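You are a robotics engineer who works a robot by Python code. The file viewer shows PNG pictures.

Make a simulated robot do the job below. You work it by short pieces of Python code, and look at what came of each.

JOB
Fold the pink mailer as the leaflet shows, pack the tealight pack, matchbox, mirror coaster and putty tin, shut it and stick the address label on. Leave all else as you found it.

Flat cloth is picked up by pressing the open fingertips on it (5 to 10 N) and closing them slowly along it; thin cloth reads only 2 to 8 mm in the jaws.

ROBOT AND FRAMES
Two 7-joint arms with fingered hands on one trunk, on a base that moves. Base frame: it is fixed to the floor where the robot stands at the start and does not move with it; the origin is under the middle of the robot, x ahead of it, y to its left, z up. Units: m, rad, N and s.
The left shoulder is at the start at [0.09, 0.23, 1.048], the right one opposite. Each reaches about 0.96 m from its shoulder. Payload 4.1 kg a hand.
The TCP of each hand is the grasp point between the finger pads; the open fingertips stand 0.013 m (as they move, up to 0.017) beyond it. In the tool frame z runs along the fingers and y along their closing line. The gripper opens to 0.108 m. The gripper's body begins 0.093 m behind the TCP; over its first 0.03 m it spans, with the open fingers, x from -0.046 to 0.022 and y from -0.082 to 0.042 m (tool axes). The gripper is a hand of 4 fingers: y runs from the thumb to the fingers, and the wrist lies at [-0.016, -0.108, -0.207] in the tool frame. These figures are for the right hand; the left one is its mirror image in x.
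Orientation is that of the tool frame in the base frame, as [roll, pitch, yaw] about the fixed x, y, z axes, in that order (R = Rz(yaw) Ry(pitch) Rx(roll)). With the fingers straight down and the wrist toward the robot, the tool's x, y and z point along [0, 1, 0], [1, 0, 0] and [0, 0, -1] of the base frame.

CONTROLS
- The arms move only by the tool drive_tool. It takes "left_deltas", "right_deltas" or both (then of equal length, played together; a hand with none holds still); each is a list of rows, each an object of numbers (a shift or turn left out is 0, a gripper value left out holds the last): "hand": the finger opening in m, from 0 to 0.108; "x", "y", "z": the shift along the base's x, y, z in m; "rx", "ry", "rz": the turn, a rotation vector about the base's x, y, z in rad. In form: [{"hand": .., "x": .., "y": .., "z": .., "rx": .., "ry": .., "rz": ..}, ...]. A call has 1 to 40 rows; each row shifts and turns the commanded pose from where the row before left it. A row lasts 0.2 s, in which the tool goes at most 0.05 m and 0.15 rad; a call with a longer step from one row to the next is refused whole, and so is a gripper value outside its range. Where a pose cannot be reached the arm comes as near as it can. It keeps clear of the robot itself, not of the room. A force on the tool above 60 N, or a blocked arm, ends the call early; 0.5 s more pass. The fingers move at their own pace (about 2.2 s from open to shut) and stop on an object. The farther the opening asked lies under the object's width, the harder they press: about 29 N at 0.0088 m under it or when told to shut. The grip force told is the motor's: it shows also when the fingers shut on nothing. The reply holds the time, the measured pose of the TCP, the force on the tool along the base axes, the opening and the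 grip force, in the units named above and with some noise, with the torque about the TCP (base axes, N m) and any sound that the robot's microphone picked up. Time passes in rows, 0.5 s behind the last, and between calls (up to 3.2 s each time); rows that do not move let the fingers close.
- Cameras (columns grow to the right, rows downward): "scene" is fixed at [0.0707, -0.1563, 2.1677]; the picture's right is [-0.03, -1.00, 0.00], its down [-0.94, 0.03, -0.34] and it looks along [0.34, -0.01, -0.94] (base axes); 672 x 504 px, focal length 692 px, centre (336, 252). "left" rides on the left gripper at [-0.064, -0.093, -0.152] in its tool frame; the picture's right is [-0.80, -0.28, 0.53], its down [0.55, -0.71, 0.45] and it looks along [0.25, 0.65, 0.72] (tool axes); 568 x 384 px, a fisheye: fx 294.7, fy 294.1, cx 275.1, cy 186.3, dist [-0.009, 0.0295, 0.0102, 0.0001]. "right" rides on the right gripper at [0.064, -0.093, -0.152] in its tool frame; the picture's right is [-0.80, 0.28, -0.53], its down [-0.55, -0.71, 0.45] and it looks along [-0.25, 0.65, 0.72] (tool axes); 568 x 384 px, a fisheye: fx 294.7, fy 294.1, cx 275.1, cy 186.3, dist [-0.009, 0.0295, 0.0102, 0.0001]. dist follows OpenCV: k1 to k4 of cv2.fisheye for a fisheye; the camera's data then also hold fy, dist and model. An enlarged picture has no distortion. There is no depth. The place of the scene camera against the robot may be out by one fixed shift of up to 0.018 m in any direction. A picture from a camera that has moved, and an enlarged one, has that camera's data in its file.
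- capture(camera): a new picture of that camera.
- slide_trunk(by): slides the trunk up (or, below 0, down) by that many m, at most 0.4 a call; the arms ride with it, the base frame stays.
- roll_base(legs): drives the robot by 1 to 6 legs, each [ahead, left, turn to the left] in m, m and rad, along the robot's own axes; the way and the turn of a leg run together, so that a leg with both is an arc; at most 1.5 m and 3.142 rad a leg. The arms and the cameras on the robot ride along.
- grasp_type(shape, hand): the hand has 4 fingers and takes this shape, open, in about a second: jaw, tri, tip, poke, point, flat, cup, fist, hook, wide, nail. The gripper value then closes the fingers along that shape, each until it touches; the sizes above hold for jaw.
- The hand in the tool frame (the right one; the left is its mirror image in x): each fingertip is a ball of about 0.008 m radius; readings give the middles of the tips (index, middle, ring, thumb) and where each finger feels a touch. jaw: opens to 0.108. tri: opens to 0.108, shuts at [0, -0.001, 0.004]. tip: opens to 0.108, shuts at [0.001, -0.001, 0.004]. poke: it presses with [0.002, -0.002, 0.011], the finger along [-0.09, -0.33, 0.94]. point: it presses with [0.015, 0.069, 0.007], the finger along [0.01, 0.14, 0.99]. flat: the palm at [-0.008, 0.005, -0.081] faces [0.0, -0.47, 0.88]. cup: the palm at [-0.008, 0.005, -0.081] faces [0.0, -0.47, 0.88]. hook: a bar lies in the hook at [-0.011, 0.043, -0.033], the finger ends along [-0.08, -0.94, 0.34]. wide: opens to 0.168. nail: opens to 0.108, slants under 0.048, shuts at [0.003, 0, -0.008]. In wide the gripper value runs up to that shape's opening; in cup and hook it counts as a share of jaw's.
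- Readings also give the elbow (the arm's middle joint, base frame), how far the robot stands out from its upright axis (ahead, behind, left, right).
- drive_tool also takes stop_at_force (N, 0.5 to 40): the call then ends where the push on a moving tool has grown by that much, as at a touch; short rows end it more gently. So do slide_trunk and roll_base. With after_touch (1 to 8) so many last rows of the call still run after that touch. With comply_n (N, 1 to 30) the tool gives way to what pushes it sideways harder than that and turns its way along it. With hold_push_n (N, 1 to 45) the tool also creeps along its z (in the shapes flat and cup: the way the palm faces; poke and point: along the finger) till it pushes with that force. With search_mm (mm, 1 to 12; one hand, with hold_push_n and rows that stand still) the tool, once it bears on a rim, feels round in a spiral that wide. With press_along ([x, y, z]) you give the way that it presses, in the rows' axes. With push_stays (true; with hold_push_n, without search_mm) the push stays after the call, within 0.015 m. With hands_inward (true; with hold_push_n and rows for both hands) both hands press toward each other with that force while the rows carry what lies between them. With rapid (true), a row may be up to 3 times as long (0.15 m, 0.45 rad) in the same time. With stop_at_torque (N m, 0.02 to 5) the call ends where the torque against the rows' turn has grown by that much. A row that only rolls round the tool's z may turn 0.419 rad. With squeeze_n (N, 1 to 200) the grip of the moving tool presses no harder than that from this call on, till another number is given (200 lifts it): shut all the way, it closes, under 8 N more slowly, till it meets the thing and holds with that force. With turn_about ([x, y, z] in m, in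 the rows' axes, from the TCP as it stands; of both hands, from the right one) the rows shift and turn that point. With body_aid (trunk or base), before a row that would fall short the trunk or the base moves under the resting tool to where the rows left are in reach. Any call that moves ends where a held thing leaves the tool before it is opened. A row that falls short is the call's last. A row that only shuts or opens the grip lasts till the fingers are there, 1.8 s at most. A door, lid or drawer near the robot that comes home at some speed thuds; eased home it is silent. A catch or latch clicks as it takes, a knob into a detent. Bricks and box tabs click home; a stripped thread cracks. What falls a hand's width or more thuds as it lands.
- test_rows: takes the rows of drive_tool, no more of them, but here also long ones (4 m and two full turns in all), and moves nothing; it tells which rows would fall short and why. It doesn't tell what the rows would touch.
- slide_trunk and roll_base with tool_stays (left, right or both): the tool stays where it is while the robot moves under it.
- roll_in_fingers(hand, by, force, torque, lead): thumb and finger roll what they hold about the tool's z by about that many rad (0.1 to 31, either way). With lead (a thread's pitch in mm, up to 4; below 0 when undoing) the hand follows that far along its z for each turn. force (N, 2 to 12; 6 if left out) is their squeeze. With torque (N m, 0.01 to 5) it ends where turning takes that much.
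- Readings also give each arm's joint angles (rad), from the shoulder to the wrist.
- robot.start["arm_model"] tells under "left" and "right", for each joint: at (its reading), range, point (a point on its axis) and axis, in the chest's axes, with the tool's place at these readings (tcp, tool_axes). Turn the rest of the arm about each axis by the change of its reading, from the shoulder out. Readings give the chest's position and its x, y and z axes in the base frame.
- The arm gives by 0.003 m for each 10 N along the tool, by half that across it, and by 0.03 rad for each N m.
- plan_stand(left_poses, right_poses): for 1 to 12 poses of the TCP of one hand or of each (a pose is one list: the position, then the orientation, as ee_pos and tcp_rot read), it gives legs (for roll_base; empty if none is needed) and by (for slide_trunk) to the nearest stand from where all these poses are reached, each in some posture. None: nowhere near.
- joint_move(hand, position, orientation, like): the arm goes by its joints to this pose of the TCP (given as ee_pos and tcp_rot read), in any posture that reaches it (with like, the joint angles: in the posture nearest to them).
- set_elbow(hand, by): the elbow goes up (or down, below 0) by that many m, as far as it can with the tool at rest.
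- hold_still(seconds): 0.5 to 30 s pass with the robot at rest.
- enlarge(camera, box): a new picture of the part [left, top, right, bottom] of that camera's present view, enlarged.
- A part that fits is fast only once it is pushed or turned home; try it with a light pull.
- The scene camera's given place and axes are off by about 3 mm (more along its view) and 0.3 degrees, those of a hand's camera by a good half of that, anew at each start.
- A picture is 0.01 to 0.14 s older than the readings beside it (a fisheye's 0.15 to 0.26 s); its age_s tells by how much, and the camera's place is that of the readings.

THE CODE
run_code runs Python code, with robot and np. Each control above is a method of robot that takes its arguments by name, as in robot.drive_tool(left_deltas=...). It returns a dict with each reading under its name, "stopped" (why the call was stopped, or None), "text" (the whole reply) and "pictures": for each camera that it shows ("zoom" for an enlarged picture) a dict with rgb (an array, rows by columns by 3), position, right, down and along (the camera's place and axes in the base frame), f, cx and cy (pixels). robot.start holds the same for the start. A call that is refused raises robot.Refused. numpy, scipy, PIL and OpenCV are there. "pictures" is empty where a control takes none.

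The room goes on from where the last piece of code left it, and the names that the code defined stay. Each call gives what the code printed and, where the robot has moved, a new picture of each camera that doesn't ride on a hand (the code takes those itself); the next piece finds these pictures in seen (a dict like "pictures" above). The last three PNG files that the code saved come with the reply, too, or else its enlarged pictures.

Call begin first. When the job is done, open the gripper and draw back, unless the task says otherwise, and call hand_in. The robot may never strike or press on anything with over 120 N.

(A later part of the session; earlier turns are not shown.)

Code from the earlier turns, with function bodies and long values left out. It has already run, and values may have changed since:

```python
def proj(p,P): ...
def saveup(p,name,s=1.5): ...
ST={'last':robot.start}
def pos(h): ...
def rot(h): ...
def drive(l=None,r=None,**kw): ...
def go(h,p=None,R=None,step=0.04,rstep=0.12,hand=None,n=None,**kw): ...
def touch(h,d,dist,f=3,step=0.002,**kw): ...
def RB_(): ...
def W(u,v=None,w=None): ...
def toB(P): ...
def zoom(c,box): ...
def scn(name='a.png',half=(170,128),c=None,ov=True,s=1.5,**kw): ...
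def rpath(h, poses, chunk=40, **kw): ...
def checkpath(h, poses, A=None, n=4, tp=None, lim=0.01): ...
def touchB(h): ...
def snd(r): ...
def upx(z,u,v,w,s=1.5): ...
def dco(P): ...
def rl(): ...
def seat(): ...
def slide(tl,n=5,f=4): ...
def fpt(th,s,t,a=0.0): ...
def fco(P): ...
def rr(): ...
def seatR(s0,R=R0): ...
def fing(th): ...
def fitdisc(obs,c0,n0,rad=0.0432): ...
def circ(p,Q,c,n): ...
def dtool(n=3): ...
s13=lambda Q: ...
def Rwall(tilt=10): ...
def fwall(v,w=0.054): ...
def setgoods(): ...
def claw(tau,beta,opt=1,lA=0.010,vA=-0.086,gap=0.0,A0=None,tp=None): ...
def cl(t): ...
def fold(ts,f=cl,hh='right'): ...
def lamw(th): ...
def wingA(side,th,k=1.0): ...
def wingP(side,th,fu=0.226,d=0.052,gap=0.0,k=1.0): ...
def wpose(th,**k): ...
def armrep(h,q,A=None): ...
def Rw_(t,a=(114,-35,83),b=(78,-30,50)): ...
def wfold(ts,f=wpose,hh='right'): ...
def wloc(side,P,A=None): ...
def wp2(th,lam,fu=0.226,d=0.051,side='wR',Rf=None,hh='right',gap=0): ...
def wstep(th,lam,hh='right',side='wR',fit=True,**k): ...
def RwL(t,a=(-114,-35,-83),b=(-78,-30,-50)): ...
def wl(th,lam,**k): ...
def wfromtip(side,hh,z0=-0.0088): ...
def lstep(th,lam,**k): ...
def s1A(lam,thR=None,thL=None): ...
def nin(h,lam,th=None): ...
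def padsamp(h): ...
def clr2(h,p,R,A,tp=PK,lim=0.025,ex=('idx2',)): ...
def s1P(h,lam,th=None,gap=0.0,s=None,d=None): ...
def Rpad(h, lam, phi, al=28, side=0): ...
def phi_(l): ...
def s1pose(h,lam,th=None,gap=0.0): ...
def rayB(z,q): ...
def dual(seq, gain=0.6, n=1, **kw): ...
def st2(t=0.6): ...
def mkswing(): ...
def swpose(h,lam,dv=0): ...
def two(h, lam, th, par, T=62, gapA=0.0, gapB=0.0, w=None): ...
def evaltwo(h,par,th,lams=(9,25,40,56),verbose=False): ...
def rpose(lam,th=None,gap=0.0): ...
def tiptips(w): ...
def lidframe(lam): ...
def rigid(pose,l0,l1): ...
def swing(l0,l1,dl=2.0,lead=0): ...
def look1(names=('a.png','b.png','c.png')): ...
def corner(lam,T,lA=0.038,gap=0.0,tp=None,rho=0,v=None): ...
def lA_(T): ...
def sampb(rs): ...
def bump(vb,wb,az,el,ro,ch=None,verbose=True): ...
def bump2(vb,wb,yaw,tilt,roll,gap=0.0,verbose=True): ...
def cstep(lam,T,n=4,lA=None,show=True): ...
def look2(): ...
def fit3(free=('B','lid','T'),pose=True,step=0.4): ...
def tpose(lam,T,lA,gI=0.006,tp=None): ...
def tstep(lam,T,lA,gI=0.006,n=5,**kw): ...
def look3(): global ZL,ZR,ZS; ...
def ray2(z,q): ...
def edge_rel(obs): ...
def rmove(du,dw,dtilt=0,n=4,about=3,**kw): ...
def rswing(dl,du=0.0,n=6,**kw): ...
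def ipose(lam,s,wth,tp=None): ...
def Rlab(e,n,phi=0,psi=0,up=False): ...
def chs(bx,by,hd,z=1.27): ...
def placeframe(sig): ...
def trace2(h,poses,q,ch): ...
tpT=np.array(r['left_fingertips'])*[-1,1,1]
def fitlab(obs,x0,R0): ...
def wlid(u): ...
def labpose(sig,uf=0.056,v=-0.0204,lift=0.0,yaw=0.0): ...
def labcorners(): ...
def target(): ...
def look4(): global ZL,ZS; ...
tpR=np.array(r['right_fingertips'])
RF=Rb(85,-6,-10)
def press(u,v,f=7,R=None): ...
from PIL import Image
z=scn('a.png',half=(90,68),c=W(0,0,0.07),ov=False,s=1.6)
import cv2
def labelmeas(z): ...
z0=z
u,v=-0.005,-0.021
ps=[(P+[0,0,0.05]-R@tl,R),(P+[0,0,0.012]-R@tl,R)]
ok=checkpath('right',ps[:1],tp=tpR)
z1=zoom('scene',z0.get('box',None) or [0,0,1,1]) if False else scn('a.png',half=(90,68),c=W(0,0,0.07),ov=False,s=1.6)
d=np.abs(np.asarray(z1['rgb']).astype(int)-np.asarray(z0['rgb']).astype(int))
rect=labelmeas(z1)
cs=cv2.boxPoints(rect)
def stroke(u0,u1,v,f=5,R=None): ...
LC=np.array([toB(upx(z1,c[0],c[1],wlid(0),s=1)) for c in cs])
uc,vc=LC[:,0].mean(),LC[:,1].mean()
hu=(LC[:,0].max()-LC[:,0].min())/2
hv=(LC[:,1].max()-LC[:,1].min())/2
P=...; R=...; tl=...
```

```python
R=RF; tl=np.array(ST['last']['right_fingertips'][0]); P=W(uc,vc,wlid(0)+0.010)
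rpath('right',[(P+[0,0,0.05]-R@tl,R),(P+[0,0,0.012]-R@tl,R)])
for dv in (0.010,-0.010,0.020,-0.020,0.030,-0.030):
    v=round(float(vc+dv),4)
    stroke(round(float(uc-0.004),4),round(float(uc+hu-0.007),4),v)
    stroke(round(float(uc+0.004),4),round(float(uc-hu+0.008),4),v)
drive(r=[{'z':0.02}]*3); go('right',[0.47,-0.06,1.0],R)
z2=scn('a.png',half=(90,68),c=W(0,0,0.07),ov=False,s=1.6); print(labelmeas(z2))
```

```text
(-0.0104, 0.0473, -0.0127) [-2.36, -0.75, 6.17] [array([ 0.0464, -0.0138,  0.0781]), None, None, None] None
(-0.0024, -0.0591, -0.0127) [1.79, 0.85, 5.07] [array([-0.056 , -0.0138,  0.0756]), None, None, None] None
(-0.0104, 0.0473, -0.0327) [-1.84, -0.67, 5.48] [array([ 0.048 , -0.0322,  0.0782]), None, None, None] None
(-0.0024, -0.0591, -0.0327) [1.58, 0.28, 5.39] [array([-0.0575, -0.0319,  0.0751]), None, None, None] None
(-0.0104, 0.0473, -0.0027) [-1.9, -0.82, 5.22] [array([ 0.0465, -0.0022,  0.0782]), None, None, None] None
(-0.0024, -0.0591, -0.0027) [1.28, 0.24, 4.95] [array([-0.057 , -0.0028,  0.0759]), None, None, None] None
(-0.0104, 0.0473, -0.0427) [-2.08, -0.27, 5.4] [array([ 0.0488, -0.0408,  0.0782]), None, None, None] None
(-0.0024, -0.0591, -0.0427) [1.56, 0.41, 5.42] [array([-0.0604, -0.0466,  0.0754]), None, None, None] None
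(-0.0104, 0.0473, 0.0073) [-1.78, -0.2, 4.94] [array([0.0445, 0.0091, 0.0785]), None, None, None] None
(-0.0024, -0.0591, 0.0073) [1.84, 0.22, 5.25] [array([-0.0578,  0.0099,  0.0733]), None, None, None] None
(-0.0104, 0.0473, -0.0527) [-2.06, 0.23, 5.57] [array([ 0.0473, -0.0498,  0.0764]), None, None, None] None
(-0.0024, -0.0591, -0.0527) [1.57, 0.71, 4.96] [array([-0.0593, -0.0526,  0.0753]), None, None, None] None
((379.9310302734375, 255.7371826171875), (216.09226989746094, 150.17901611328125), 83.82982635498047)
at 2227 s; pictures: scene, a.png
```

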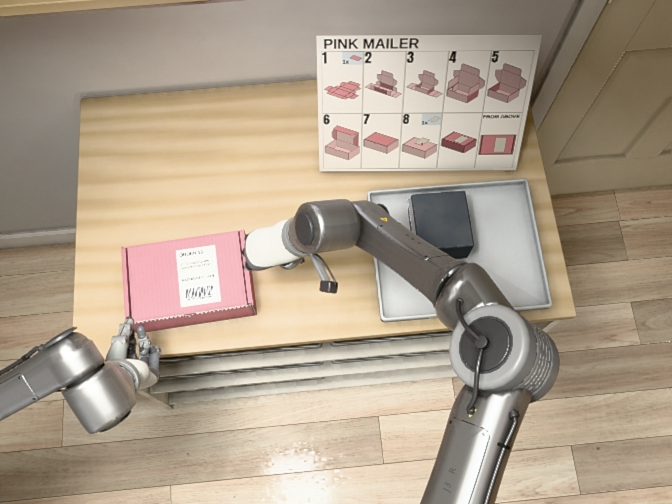

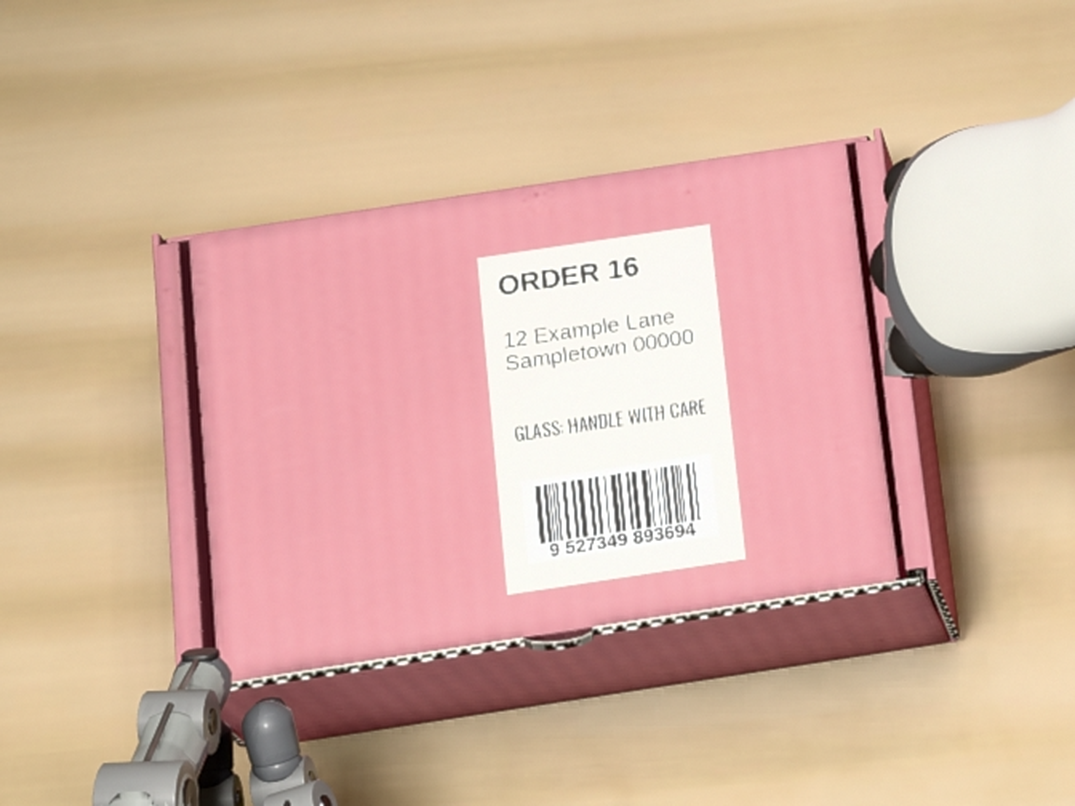

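```python
pl,Rl=pos('left'),rot('left'); pr,Rr=pos('right'),rot('right')
psl=[(pl+[-0.04,0.01,0.04],Rl),(pl+[-0.11,0.07,0.07],Rl)]
psr=[(np.array([0.42,-0.12,1.06]),Rr),(np.array([0.32,-0.20,1.08]),Rr)]
okl=checkpath('left',psl,tp=tpT); okr=checkpath('right',psr,tp=tpR)
if okl: rpath('left',psl)
if okr: rpath('right',psr)
if okl and okr:
    r=drive(l=[{'hand':0.108}],r=[{'hand':0.108}]); snd(r)
    r=robot.hold_still(seconds=10); print(r['text'])
s=robot.capture(camera='scene')['pictures']['scene']
a=np.asarray(robot.start['pictures']['scene']['rgb']).astype(np.uint8); b=np.asarray(s['rgb']).astype(np.uint8)
Image.fromarray(np.hstack([a,b])).resize((1680,630),Image.LANCZOS).save('b.png')
z2=scn('a.png',half=(90,68),c=W(0,0,0.07),ov=False,s=1.6); print(labelmeas(z2))
z3=zoom('scene',[310,25,590,335]); saveup(z3,'c.png',1.6)
```

```text
path left {} margin 0.08 arm 0.276  
path right {} margin 0.65 arm 0.251  
time_s: 2246.3
left_ee_pos: [0.2453, 0.2559, 1.0806]
left_tcp_rot: [-1.986, -0.109, -1.419]
left_contact_force: [-0.3, -0.1, 0.7]
left_mean force: [0.02, 0.08, 0.04]
left_wrist_torque: [0.01, -0.01, 0.0]
left_grip_width: 0.1042
left_finger_force: 0.1
left_shape: tri
left_fingertips: [[-0.0088, 0.0607, 0.0041], [0.0091, 0.0612, 0.0037], [0.0266, -0.0072, -0.06], [0.0073, -0.0603, 0.0026]]
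left_joint angles: [0.911, 1.049, -0.658, 2.433, -2.073, 1.756, 1.463]
left_elbow: [0.0727, 0.5625, 1.1893]
right_ee_pos: [0.3186, -0.1996, 1.0801]
right_tcp_rot: [-3.038, 0.173, -3.095]
right_contact_force: [1.4, -0.3, -0.2]
right_mean force: [0.0, 0.01, 0.01]
right_wrist_torque: [-0.01, 0.01, -0.01]
right_grip_width: 0.1012
right_finger_force: 0.0
right_shape: tip
right_fingertips: [[0.0001, 0.0608, 0.0027], [-0.0088, -0.0038, -0.0513], [-0.0263, -0.0083, -0.0598], [-0.0077, -0.0615, 0.002]]
right_joint angles: [1.834, 1.438, -2.101, 1.904, -0.768, 0.672, 1.81]
right_elbow: [0.0732, -0.5025, 1.4193]
trunk travel left (down, up): [-0.771, 0.169]
robot x, y, heading: [-0.2306, 0.019, 0.056]
stands out: [0.588, 0.289, 0.598, 0.628]
chest position: [-0.2273, 0.0225, 1.2629]
chest axes: [[0.9982, 0.0591, -0.0036], [-0.0591, 0.9983, 0.0004], [0.0036, -0.0001, 1.0]]
((379.9499206542969, 255.73562622070312), (216.1193389892578, 150.17845153808594), 83.8408432006836)
at 2248 s; pictures: scene, b.png, a.png, c.png
```

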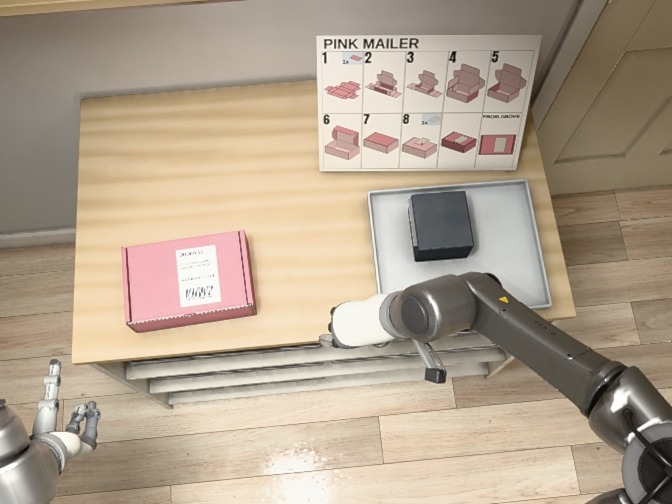

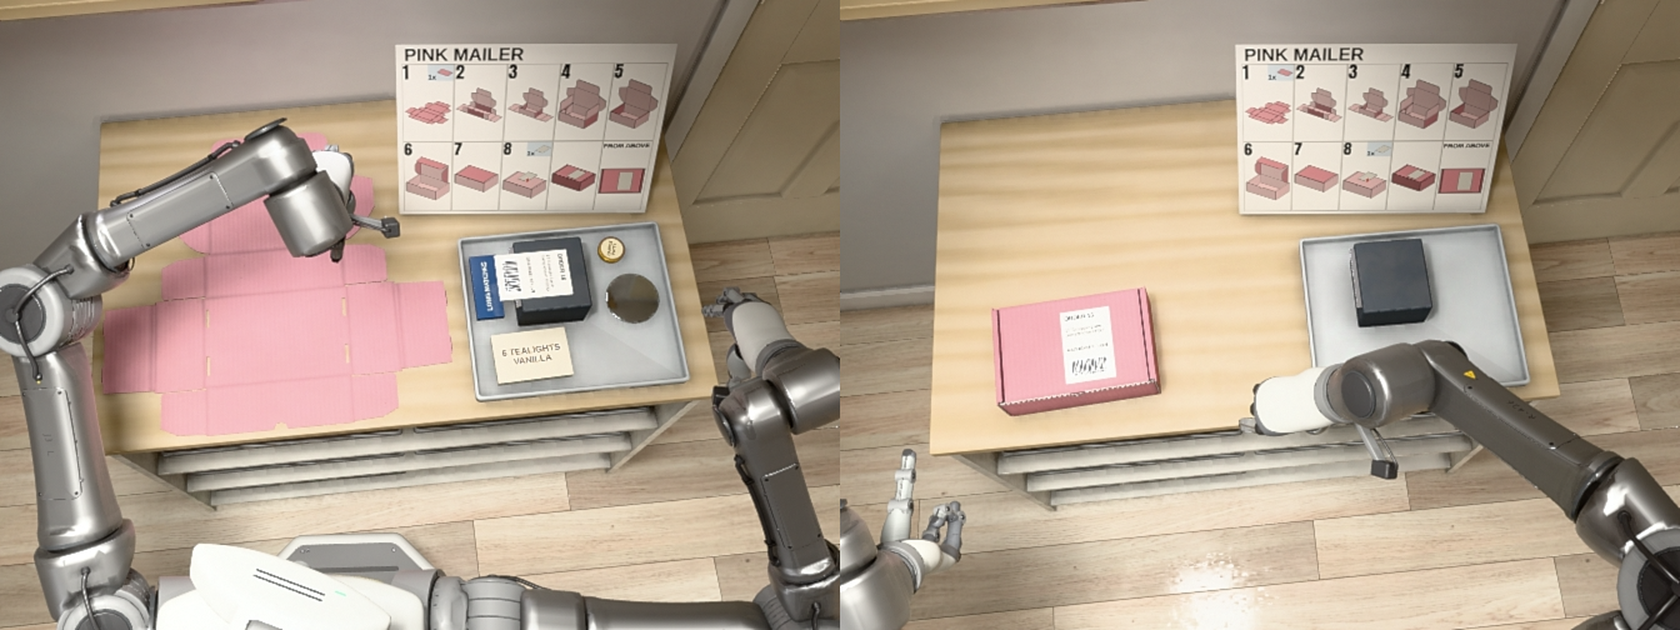

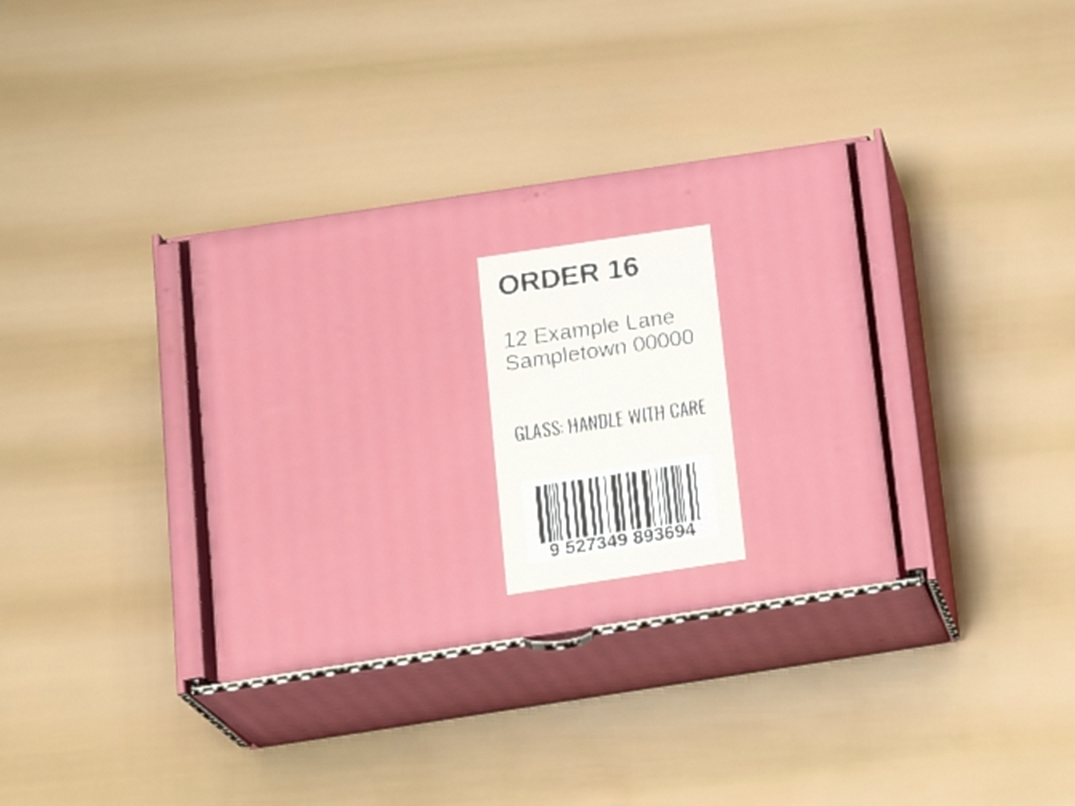

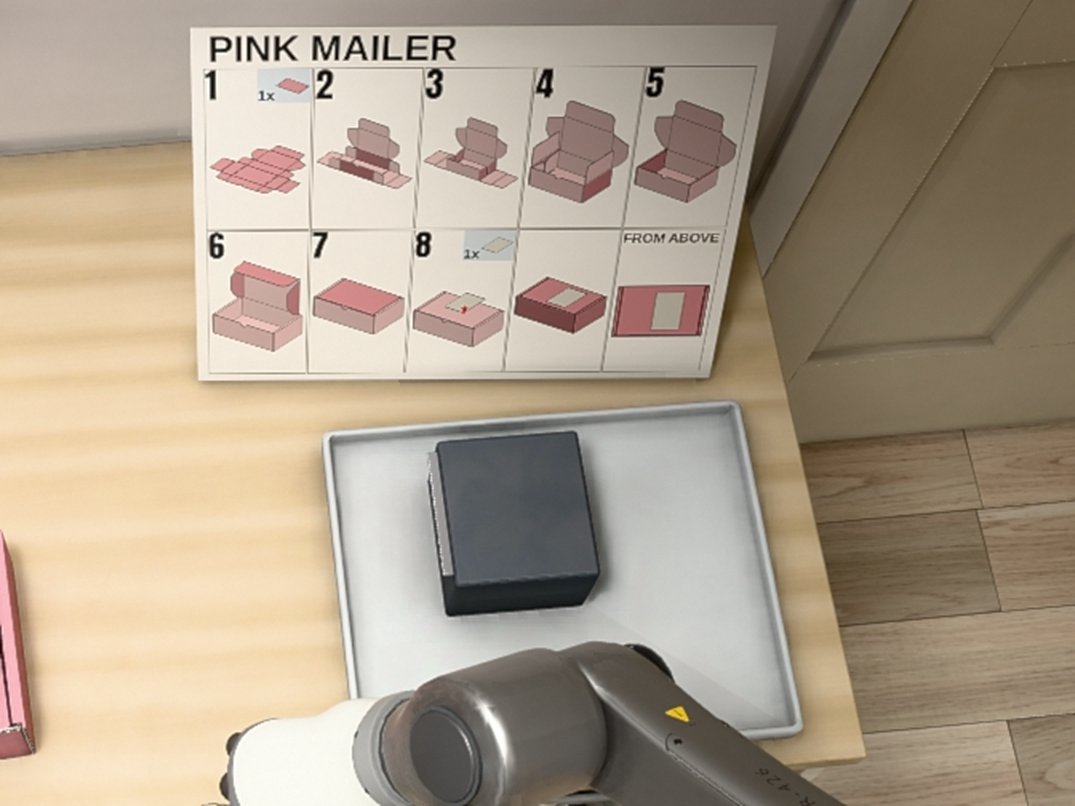

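Request:
hand_in()

```text
Handed in.
```

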